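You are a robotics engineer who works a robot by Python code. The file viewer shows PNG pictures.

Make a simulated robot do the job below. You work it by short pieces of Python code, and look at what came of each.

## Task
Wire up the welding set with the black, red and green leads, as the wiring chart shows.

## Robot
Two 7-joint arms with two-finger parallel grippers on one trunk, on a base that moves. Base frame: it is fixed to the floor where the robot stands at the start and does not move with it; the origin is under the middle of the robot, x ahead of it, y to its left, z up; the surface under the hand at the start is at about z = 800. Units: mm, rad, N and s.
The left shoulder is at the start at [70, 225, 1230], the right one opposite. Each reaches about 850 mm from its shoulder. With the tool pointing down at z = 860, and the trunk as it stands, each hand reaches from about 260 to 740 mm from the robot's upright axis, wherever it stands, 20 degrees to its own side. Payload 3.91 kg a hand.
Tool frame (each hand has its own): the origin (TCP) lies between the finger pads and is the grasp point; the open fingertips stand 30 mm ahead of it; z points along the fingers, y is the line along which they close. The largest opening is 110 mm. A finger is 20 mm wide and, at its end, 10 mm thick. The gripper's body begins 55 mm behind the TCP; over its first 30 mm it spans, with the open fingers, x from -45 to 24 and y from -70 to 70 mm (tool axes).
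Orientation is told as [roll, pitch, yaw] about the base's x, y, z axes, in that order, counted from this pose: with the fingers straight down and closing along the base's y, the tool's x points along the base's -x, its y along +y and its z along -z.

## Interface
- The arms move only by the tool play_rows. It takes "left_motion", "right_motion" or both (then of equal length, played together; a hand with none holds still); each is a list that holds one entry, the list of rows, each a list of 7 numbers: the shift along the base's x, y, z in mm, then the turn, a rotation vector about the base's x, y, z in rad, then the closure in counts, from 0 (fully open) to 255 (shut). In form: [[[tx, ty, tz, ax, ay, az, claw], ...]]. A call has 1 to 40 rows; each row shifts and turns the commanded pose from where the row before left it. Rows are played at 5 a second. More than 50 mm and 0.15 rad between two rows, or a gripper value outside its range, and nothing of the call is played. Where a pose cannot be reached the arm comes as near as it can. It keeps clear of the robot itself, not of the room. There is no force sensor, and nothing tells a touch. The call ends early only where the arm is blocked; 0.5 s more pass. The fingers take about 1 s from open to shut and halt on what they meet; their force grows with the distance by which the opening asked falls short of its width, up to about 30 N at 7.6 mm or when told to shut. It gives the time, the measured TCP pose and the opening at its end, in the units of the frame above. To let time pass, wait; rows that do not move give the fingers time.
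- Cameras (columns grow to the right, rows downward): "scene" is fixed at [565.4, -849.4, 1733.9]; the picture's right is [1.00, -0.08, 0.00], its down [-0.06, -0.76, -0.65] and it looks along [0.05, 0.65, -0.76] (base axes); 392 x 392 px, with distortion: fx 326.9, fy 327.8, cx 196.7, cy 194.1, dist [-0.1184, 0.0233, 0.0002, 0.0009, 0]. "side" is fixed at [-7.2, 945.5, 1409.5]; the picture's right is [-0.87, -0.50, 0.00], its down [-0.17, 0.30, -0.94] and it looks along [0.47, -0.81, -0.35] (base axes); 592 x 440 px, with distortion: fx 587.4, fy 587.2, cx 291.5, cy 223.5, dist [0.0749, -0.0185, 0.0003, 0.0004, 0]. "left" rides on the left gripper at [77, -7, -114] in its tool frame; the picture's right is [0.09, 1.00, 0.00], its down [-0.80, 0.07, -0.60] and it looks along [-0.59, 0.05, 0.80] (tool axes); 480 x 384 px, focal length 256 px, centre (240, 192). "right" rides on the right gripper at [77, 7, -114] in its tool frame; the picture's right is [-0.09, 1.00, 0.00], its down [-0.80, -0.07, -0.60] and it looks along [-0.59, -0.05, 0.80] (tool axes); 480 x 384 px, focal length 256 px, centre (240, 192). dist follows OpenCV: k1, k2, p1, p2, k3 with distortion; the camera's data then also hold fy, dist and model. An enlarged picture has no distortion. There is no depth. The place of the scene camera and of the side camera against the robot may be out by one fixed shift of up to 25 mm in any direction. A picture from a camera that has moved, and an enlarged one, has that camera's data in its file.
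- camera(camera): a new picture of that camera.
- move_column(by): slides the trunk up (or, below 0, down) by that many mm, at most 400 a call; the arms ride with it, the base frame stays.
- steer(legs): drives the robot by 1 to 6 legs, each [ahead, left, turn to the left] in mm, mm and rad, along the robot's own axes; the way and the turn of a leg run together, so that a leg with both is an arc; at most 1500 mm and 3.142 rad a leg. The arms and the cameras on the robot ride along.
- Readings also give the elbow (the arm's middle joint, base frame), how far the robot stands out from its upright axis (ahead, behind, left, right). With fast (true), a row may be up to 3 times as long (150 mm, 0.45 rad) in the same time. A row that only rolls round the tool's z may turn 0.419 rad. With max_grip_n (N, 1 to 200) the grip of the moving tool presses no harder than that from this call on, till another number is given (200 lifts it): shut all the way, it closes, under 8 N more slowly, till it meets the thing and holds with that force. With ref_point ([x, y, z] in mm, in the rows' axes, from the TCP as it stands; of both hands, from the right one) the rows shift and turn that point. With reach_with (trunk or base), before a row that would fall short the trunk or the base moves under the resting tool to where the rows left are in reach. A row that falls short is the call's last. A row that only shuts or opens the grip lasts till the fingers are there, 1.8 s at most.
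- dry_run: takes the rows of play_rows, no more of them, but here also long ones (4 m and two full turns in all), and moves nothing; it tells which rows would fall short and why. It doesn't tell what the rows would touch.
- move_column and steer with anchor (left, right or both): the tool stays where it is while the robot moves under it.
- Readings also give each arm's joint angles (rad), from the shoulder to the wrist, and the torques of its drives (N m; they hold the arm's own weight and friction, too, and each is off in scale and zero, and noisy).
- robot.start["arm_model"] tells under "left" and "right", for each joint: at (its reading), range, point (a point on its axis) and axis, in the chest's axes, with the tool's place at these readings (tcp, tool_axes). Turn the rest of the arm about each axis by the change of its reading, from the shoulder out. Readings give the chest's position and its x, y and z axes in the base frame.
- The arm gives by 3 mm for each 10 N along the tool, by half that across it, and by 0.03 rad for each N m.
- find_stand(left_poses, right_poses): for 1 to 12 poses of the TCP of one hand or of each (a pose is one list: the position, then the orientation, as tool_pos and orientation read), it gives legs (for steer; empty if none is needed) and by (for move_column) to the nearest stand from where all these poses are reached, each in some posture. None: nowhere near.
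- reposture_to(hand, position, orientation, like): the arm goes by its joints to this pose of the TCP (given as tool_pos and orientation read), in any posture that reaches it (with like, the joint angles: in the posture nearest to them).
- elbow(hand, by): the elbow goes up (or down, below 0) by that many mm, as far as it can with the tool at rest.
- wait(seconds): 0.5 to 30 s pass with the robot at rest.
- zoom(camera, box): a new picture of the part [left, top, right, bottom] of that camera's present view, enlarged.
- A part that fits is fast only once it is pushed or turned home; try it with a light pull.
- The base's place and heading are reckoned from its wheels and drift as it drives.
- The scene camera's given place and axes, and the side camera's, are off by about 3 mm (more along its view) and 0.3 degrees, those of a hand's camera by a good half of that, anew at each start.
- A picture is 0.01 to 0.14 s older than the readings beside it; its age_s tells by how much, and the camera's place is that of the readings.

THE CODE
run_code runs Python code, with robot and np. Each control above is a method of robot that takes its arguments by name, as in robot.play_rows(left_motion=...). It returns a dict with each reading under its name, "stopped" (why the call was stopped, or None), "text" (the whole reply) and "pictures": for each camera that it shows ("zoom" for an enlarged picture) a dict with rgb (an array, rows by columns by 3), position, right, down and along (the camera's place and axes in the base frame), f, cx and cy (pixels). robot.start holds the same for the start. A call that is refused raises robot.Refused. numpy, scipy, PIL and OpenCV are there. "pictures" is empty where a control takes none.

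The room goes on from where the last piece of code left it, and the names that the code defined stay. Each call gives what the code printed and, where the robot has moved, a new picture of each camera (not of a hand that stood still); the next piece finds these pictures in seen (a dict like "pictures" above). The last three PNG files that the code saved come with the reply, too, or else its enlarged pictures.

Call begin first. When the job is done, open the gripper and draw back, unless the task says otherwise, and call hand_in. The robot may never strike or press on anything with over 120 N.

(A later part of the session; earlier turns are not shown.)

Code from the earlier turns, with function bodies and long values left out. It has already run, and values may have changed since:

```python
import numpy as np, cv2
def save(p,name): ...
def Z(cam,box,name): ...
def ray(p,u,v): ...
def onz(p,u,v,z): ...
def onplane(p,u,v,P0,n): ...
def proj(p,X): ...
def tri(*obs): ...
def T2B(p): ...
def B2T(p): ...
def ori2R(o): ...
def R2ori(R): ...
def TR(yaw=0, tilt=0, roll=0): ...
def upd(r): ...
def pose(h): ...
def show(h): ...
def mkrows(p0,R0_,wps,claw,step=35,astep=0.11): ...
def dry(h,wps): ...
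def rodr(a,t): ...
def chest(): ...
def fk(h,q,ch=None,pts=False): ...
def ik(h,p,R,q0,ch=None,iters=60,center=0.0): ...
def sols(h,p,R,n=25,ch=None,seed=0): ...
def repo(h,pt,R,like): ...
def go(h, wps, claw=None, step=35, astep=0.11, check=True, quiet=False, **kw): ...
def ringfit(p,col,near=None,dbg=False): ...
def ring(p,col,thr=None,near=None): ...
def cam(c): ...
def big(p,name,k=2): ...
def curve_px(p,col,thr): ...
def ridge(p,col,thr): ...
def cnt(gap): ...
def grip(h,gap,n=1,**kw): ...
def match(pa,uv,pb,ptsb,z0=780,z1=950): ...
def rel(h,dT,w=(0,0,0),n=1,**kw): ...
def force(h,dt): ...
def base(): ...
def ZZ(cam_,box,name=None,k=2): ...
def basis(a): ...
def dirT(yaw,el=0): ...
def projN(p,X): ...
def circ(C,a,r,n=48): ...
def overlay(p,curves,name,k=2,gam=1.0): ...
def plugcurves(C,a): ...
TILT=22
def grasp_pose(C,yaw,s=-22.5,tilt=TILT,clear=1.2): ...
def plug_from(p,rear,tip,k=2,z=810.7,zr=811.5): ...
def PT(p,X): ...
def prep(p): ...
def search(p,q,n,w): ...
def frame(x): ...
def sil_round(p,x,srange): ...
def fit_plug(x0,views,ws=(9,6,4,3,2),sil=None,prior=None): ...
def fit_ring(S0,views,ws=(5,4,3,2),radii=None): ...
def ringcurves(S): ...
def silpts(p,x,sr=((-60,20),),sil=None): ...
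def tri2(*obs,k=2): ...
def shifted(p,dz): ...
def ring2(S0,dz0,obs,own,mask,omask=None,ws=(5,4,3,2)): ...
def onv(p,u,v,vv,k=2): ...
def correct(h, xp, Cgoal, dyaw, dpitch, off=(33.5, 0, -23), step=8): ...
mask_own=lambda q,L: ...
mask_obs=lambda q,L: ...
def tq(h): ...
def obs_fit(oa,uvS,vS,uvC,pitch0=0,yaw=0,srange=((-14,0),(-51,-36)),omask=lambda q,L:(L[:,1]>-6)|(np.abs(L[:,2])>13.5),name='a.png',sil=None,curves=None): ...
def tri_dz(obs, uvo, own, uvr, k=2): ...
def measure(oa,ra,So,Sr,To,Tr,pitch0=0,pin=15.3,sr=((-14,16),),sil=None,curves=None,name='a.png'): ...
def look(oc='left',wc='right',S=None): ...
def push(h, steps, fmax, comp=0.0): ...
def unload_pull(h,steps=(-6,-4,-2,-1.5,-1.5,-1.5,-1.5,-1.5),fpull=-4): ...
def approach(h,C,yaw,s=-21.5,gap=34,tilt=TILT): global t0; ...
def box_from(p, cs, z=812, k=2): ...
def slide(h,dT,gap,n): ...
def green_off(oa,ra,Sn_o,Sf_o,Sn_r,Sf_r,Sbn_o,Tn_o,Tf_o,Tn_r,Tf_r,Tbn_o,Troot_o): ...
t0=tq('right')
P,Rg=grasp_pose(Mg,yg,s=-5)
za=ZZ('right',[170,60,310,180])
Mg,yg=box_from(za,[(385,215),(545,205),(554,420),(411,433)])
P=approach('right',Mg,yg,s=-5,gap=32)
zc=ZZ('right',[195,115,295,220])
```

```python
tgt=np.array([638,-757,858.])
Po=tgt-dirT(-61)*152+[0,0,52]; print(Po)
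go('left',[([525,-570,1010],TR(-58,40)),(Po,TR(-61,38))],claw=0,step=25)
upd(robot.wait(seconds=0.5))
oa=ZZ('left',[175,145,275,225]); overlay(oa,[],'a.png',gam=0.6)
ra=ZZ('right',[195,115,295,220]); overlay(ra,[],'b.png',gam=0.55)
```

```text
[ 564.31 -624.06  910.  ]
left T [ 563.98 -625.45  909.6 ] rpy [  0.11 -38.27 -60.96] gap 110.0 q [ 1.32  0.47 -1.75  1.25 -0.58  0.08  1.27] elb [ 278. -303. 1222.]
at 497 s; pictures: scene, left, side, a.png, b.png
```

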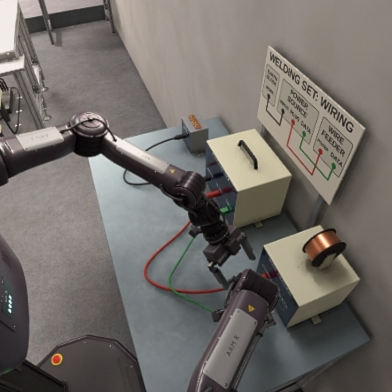

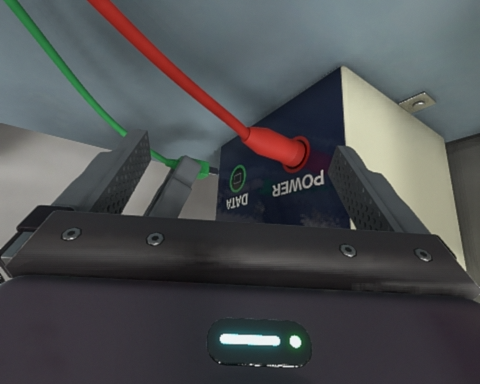

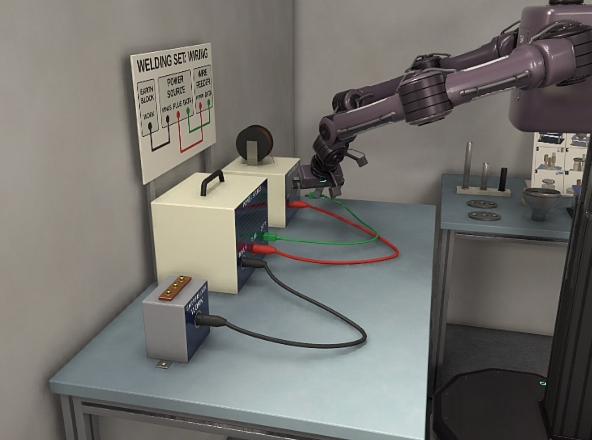

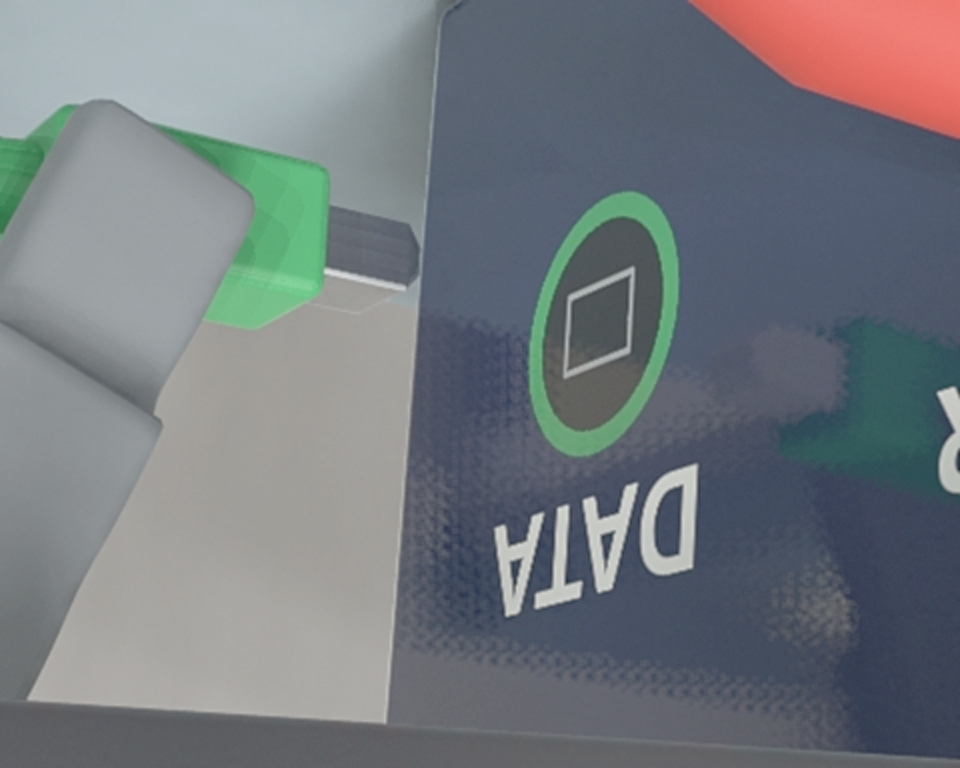

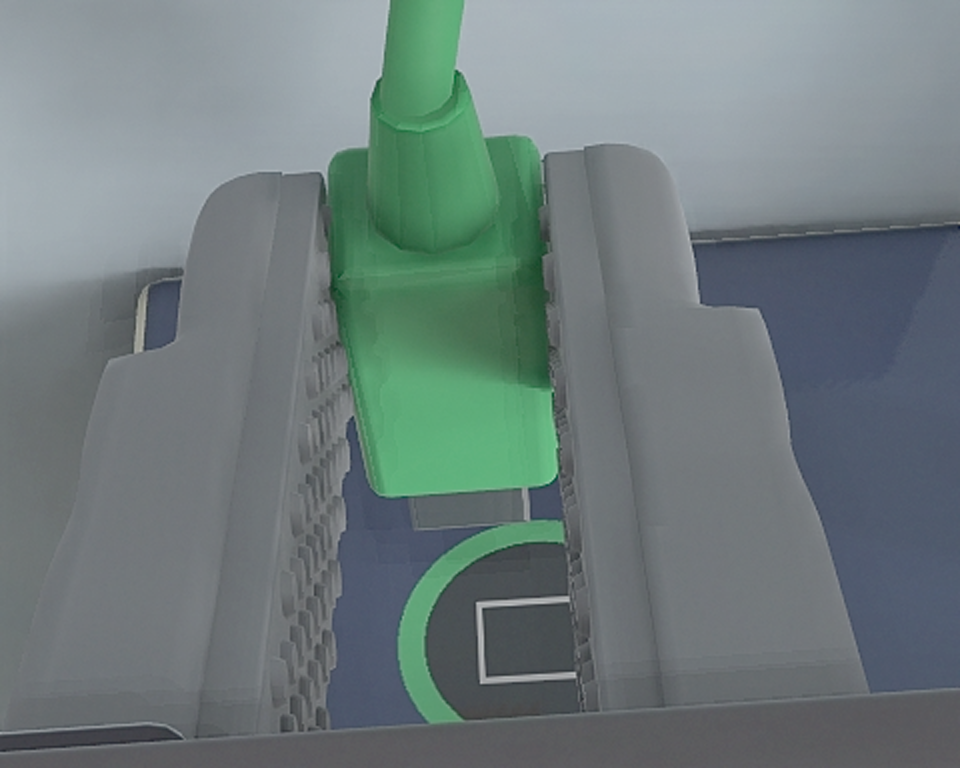

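```python
Sb,d1=tri_dz(oa,(569,296),ra,(479,604)); St,d2=tri_dz(oa,(565.5,377),ra,(483,682)); print(Sb,St,d1,d2)
S=(Sb+St)/2+[0,7.15,0]; print('S',S,'check',PT(oa,S+[0,7.15,5.2])*2)
Tn,d3=tri_dz(oa,(406,289),ra,(530,521)); Tf,d4=tri_dz(oa,(358,314),ra,(414,530)); print(Tn,Tf,d3,d4)
vn=Tn[1]
for uv in [(326,269),(406,288),(411,224),(331,204),(419,258)]: print(uv,onv(oa,*uv,vn))
vb=(Tn[1]+Tf[1])/2+9
for uv in [(160,124),(322,164),(232,267),(316,288),(72,105)]: print(uv,onv(oa,*uv,vb))
```

```text
[ 645.   -766.53  852.61] [ 645.18 -766.46  863.28] 3.1416924117310145 3.4726775892767137
S [ 645.09 -759.34  857.95] check [627.47 349.73]
[ 618.57 -759.51  859.67] [ 618.38 -771.48  859.79] 3.415187581590885 3.332536372487425
(326, 269) [ 608.12 -759.51  859.67]
(406, 288) [ 618.56 -759.51  859.55]
(411, 224) [ 618.55 -759.51  851.54]
(331, 204) [ 608.02 -759.51  851.69]
(419, 258) [ 619.95 -759.51  855.47]
(160, 124) [ 585.2  -756.5   848.93]
(322, 164) [ 605.06 -756.5   848.43]
(232, 267) [ 595.34 -756.5   863.28]
(316, 288) [ 605.71 -756.5   863.34]
(72, 105) [ 575.05 -756.5   849.5 ]
at 497 s; pictures: none, as the robot has not moved
```

```python
xp=np.array([606,-765.5,855.85,0,-0.9])
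xg=correct('right',xp,S-[18.5,0,0],0.2,1.4,off=(32,0,-25.5))
rel('right',[0,0,0],np.radians([0.4,0,0])); upd(robot.wait(seconds=0.5)); show('right')
oa,ra=look(S=S)
```

```text
right T [ 591.29 -756.82  885.3 ] rpy [ -0.46 -21.89  -0.29] gap 17.0 q [ 1.24  0.33 -1.53  1.03 -1.01 -0.46  2.12] elb [ 283. -952. 1200.]
right T [ 590.58 -758.17  884.4 ] rpy [  0.06 -22.06  -0.52] gap 17.0 q [ 1.24  0.34 -1.52  1.03 -1.   -0.46  2.12] elb [ 283. -953. 1197.]
at 501 s; pictures: scene, right, side, a.png, b.png
```

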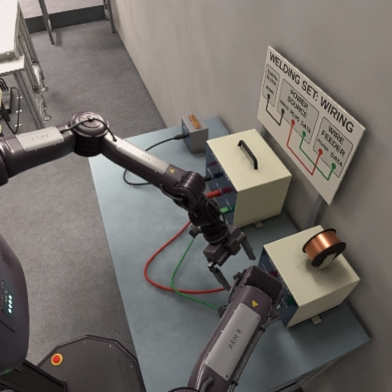

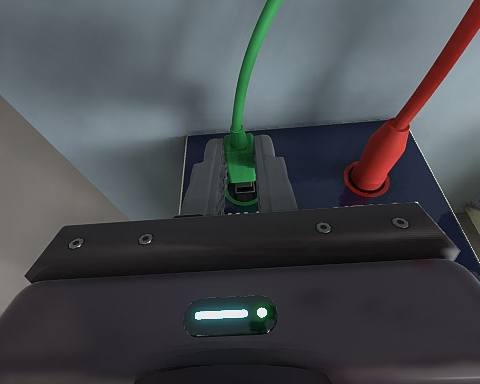

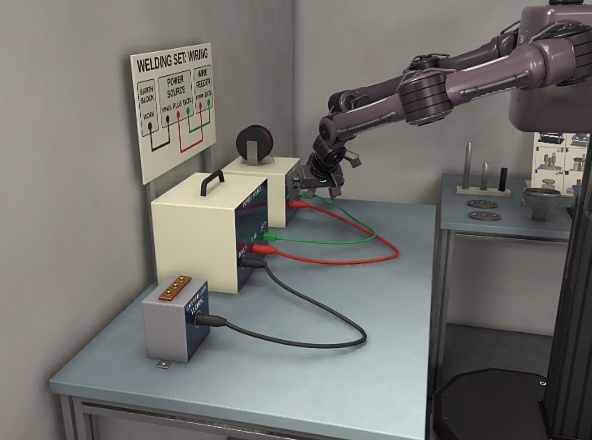

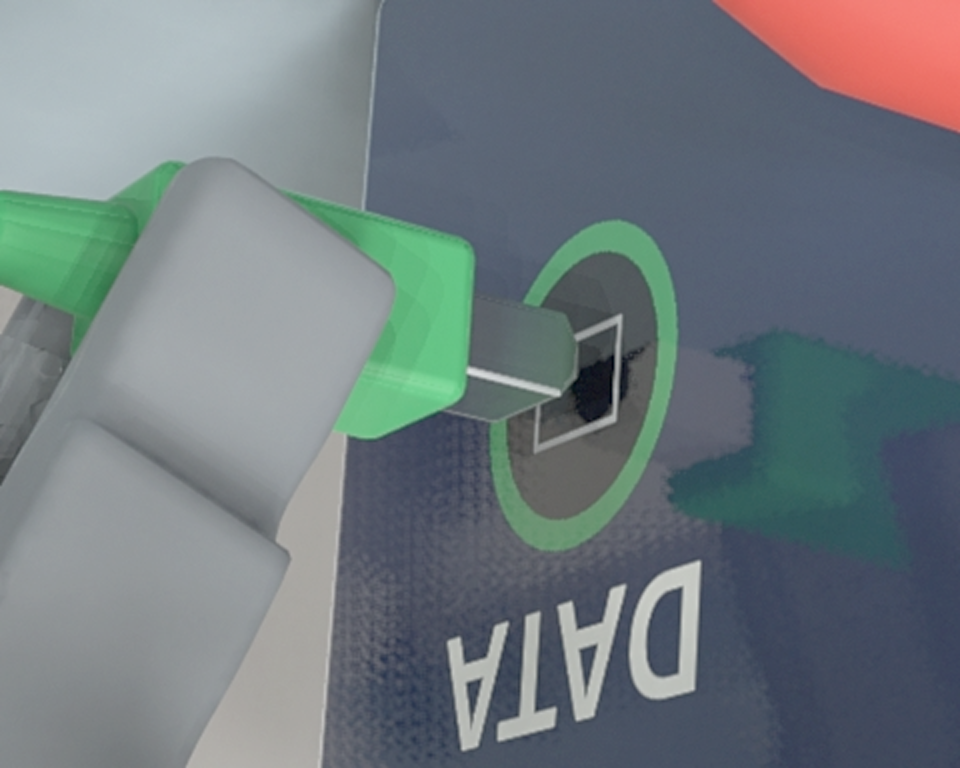

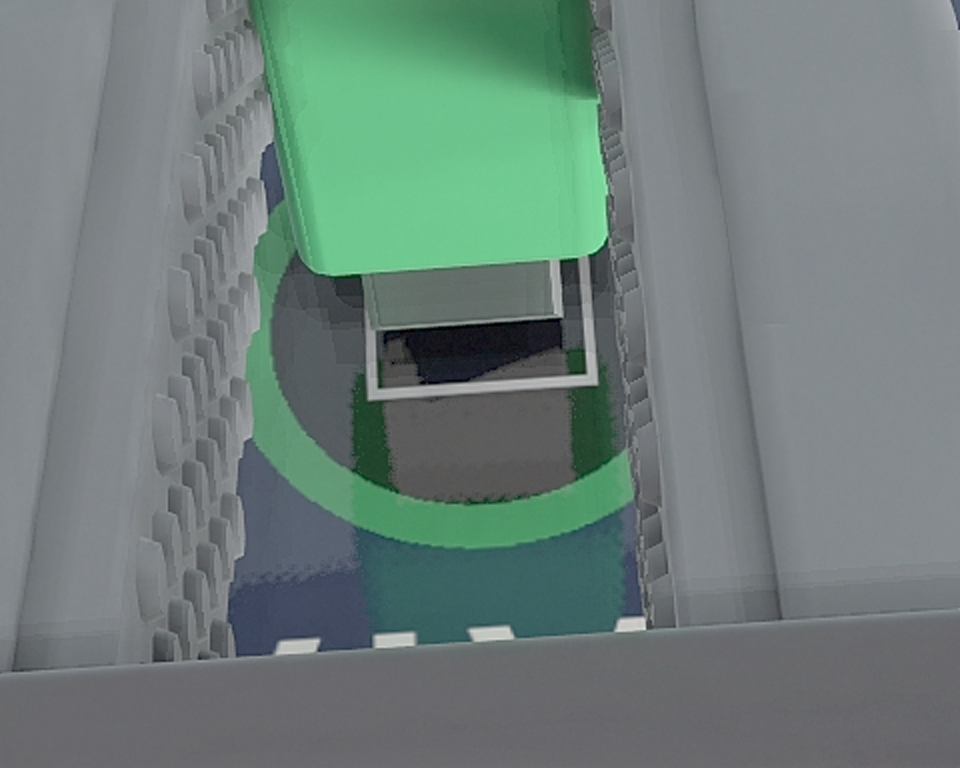

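```python
S,e=green_off(oa,ra,(615,418),(536,450),(593,380),(372,396),(620,317),(560,394),(492,421),(562,318),(372,332),(564,313),(467,370))
rel('right',[2,e[1],e[2]],n=2); upd(robot.wait(seconds=0.5)); t0=tq('right')
push('right',[3,3,3,3,3],11)
oa,ra=look(S=S)
```

```text
socket [ 644.67 -758.25  858.33] [ 0.13 14.21  0.02] 10.24 shell [ 639.22 -758.76  857.71] [ 0.42 11.97  0.05] 8.18 pitch 0.4 
S-T [5.46 0.51 0.62]
[ 595.64 -757.27  886.4 ] [  0.06 -22.12  -0.52] [ 0.68  1.15 -0.9 ]
[ 597.76 -756.44  885.5 ] [  0.11 -21.89  -0.52] [ 4.62  1.66 -1.15]
[ 601.1  -757.85  885.8 ] [  0.11 -21.89  -0.52] [2.32 1.31 0.95]
[ 602.68 -757.79  885.9 ] [  0.11 -21.77  -0.52] [ 6.28  2.66 -0.45]
[ 603.25 -756.92  886.6 ] [  0.17 -21.6   -0.52] [11.99  1.93 -2.53]
at 506 s; pictures: scene, right, side, a.png, b.png
```

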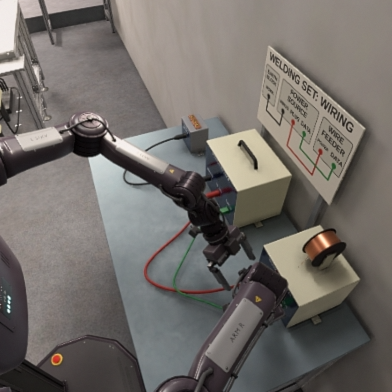

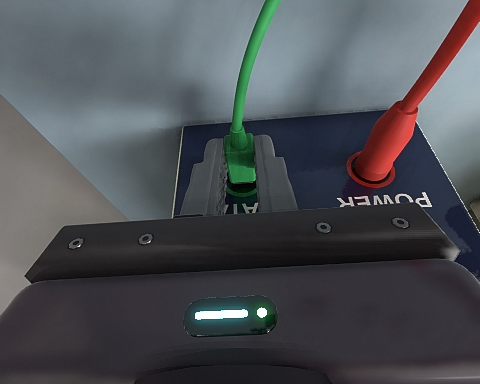

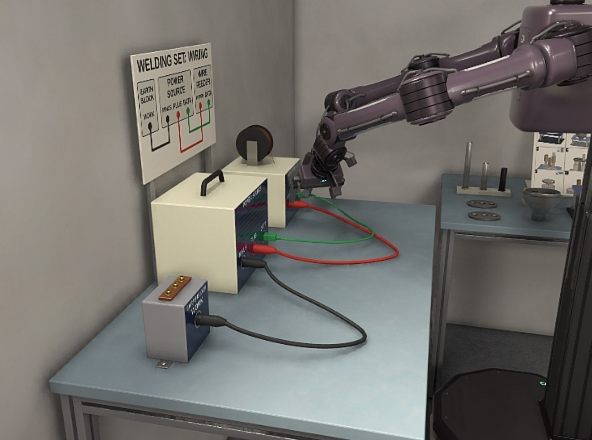

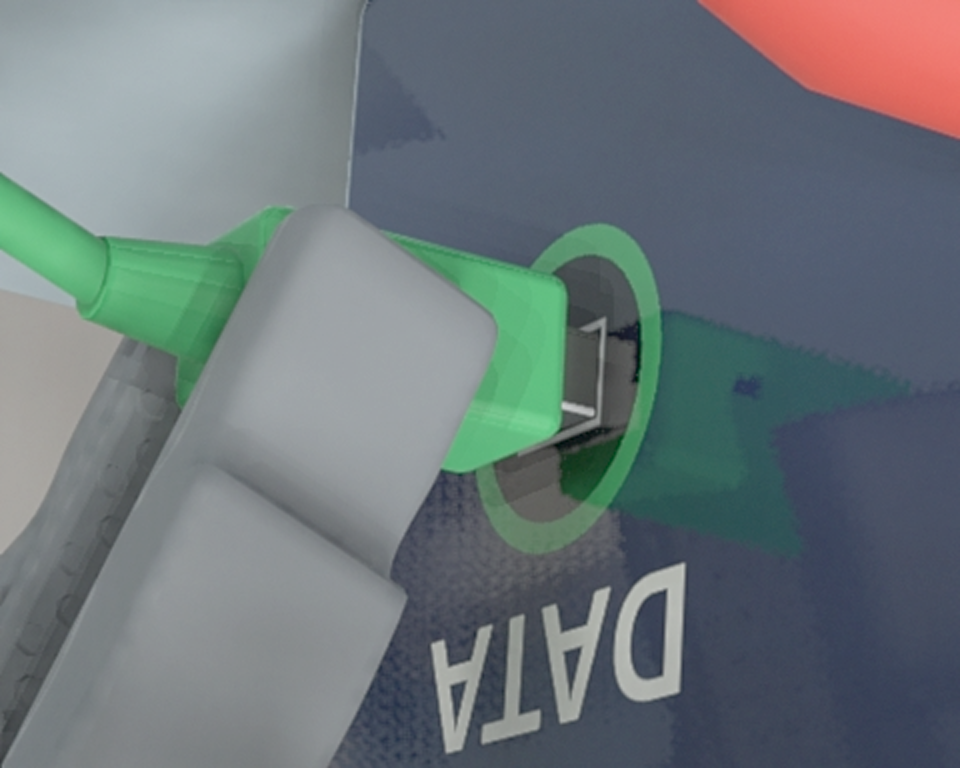

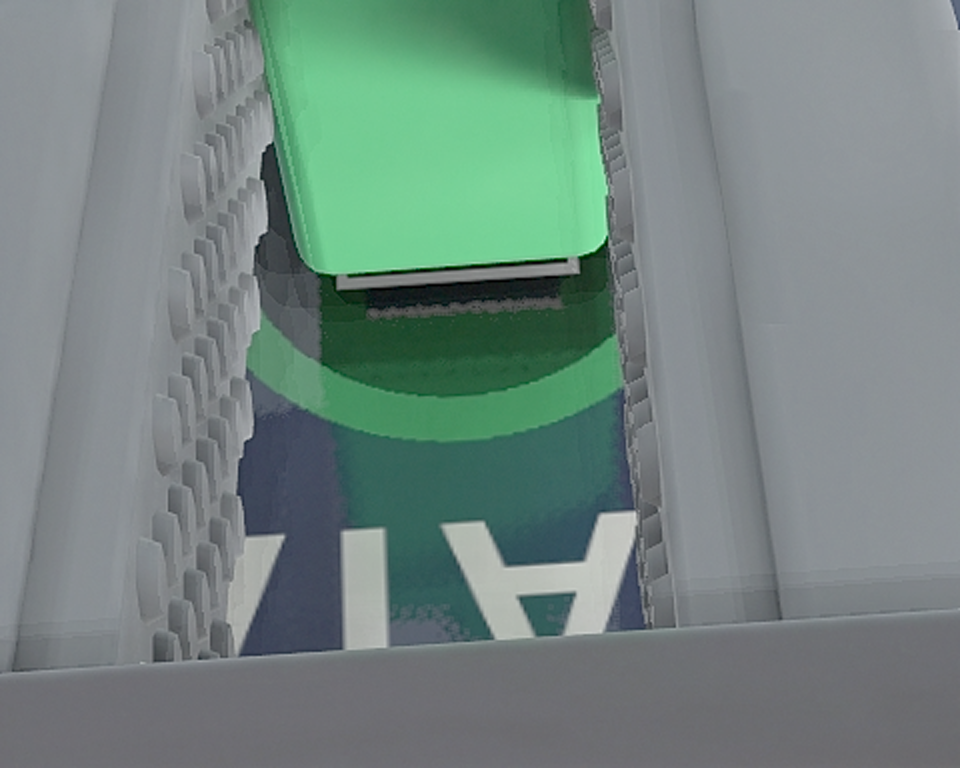

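```python
rel('right',[2,0,-0.3],np.radians([0,-0.6,0]),n=2)
push('right',[2,2,2,2,2,2,2],26)
oa,ra=look(S=S)
```

```text
[ 607.9  -756.73  885.4 ] [  0.06 -22.    -0.46] [10.74  1.47 -1.55]
[ 608.02 -756.66  885.5 ] [  0.   -21.94  -0.29] [17.07  2.23 -2.29]
[ 608.12 -756.69  885.6 ] [ -0.06 -21.77  -0.46] [21.9   2.41 -4.49]
[ 608.27 -756.53  885.8 ] [  0.06 -21.49  -0.4 ] [26.02  2.78 -4.16]
at 509 s; pictures: scene, right, side, a.png, b.png
```

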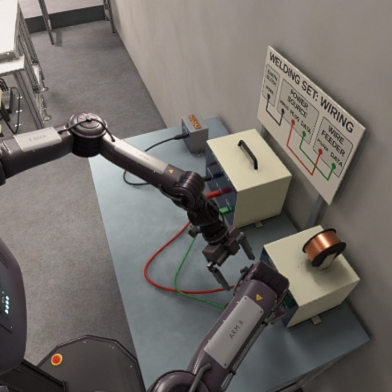

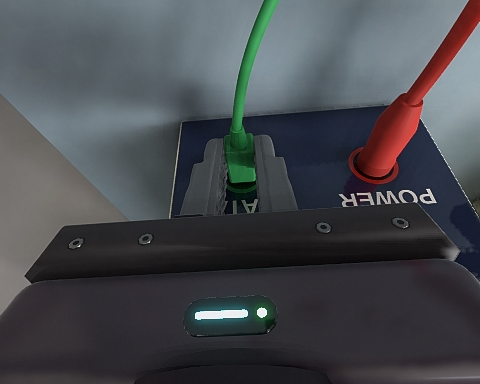

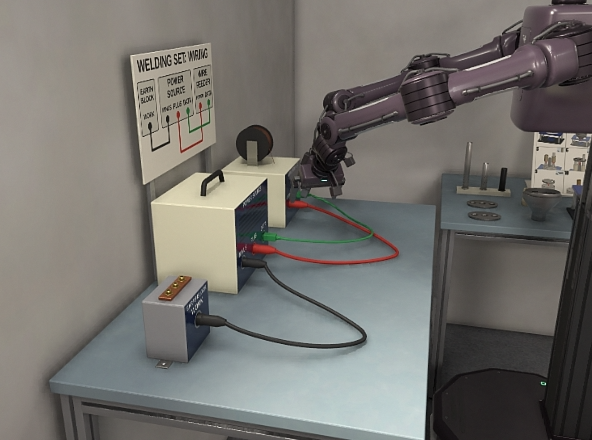

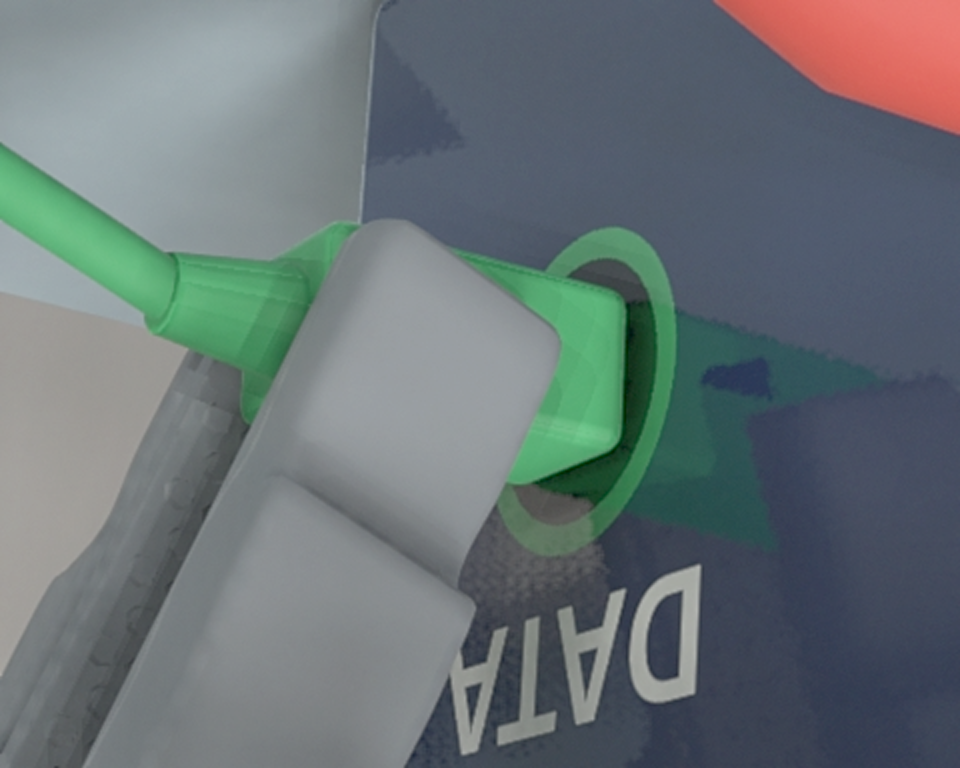

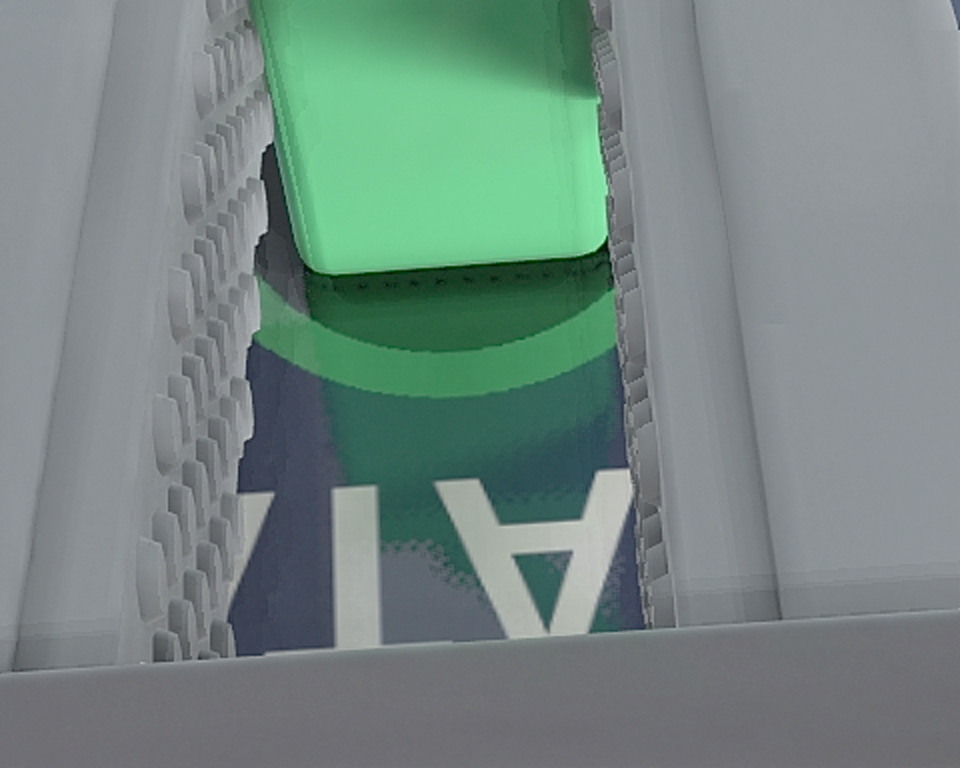

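```python
unload_pull('right',steps=(-6,-3,-1.5,-1.5,-1.2,-1.2,-1.2,-1.2),fpull=-3)
rel('right',[2.5,0,0],n=2); print(force('right',tq('right')-t0))
grip('right',36)
rel('right',[-20,0,50],n=4); rel('right',[-50,-30,40],n=3); show('right')
q=projN(cam('left'),T2B(S)); oc=ZZ('left',[q[0]-45,q[1]-70,q[0]+90,q[1]+38]); overlay(oc,[],'b.png',2,gam=0.6)
go('left',[([525,-570,1010],TR(-58,40)),([450,-400,1080],TR(-30,25))],step=30)
go('right',[([470,-850,1080],TR(10,25))],claw=0)
```

```text
[ 608.08 -756.47  885.5 ] [14.77  2.73 -2.91]
[ 607.96 -756.54  885.4 ] [ 8.72  1.59 -1.83]
[ 607.93 -756.64  885.3 ] [1.19 0.11 3.37]
[ 607.74 -756.58  885.1 ] [-4.62  0.16  3.17]
[0.57 0.82 1.98]
right gap 35.6
right T [ 540.29 -787.81  975.9 ] rpy [  0.34 -22.52  -0.4 ] gap 35.6 q [ 1.33  0.58 -1.43  1.48 -1.28 -0.5   2.36] elb [  265. -1020.  1231.]
left T [ 450.53 -399.   1077.8 ] rpy [  0.17 -24.87 -30.08] gap 110.0 q [ 1.67  1.19 -1.6   1.99 -1.19 -0.07  1.84] elb [ 139. -150. 1307.]
right T [ 470.1  -849.41 1081.7 ] rpy [ -0.17 -25.27  10.03] gap 110.0 q [ 1.68  0.96 -1.59  1.96 -1.31 -0.24  2.36] elb [  196. -1106.  1313.]
at 521 s; pictures: scene, right, left, side, b.png
```

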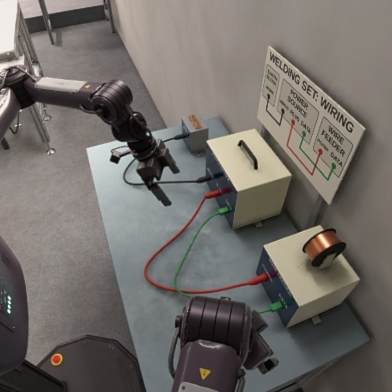

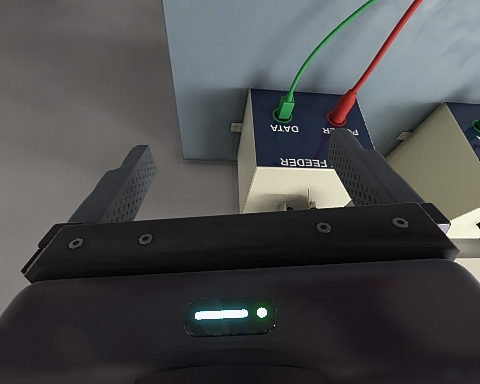

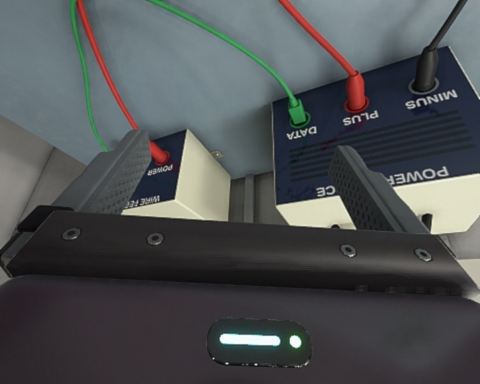

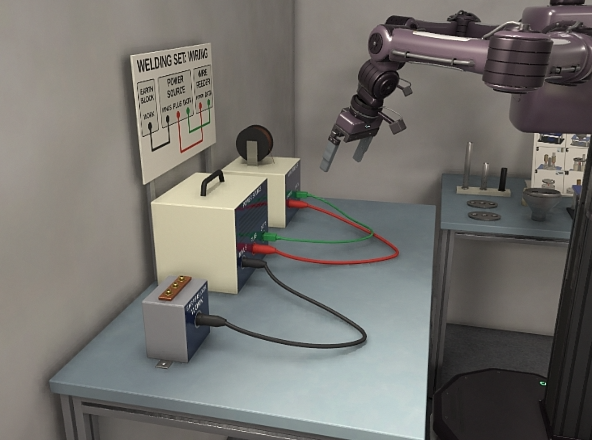

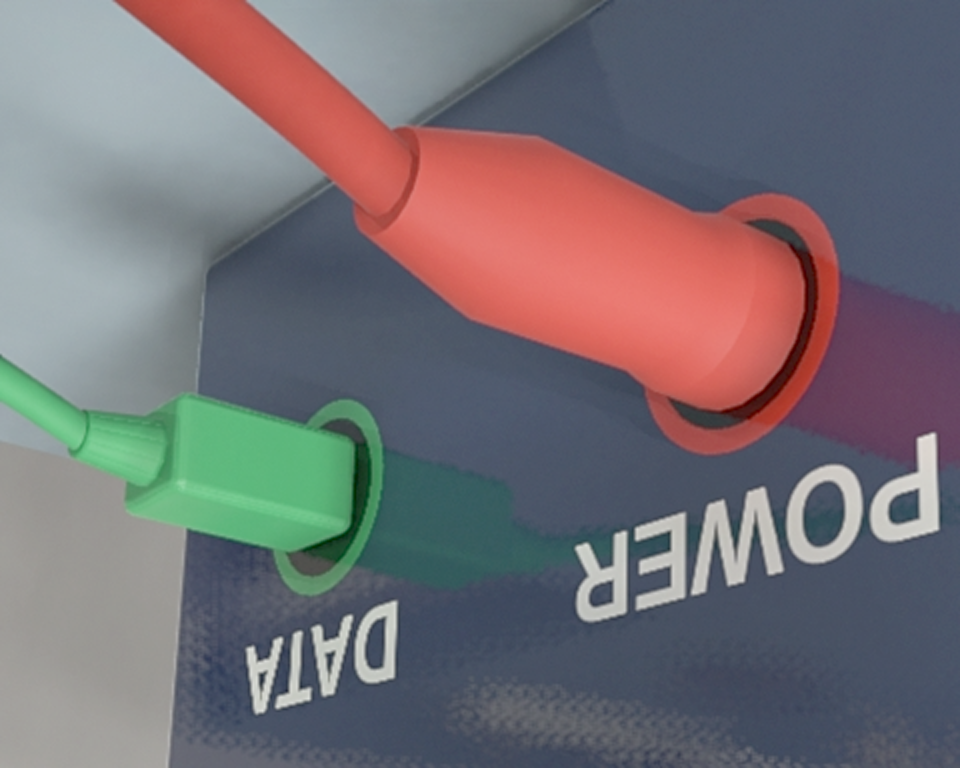

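```python
upd(robot.steer(legs=[[-120,200,0]])); upd(robot.wait(seconds=5)); print(base()); show('left'); show('right')
ZZ('side',[170,290,250,350],'a.png',1)
ZZ('side',[220,215,300,280],'b.png',1)
ZZ('side',[265,175,335,225],'c.png',1)
```

```text
(array([-180.7, -446.7]), -0.005, 1292.5)
left T [ 332.98 -200.43 1078.8 ] rpy [  0.29 -24.98 -30.42] gap 110.0 q [ 1.68  1.19 -1.59  1.99 -1.2  -0.06  1.85] elb [  21.   52. 1306.]
right T [ 349.12 -650.14 1081.5 ] rpy [  0.11 -25.15   9.97] gap 110.0 q [ 1.68  0.96 -1.59  1.96 -1.3  -0.23  2.36] elb [  75. -908. 1312.]
at 528 s; pictures: scene, right, left, side, a.png, b.png, c.png
```

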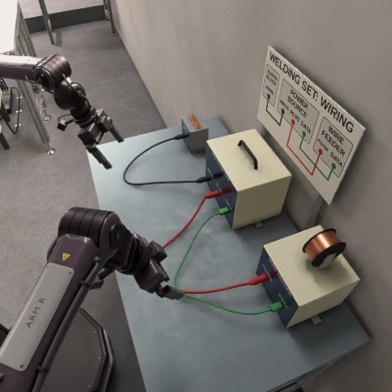

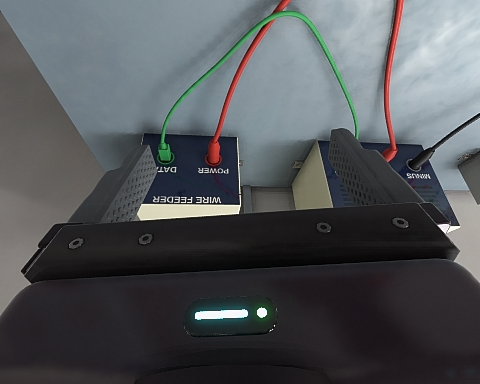

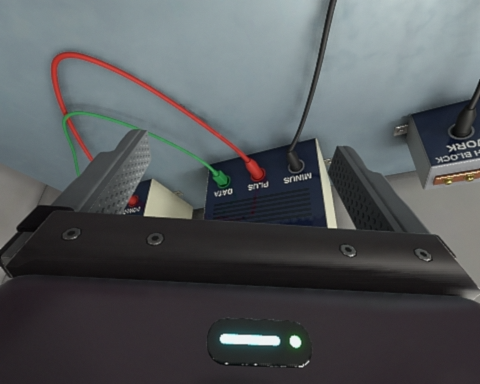

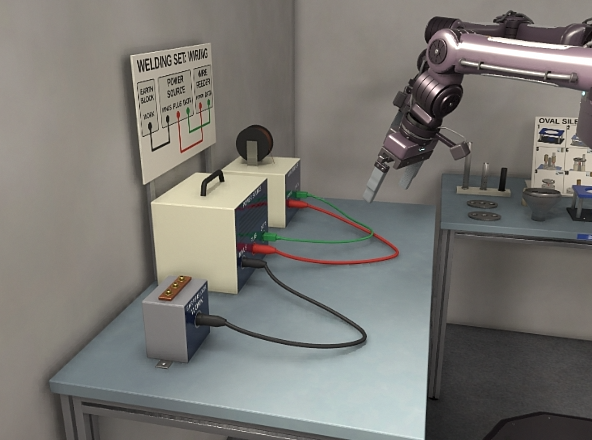

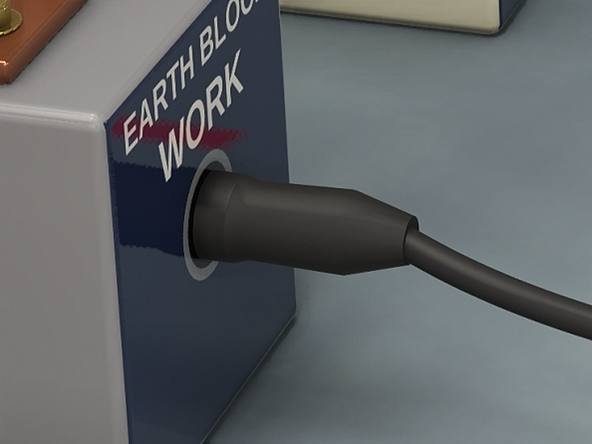

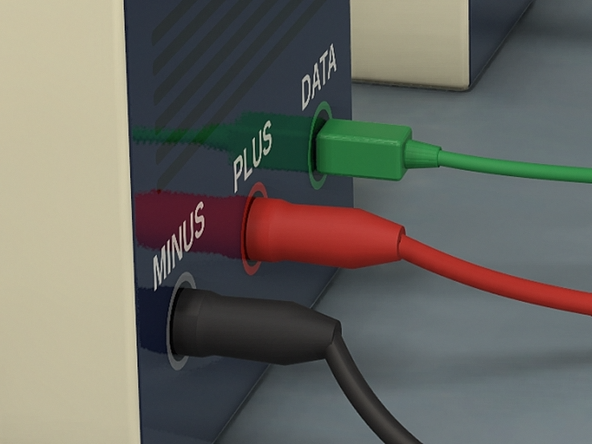

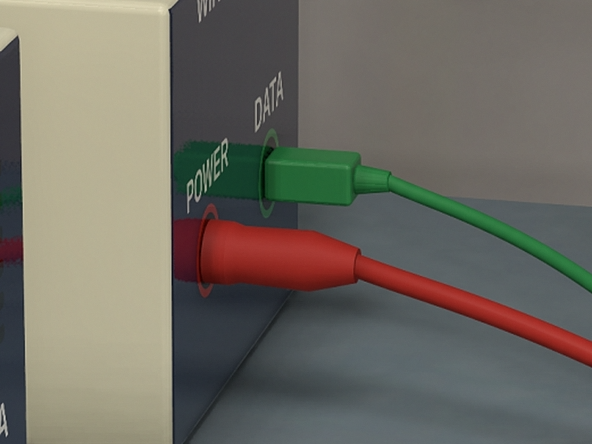

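Request:
hand_in()

```text
Handed in.
```

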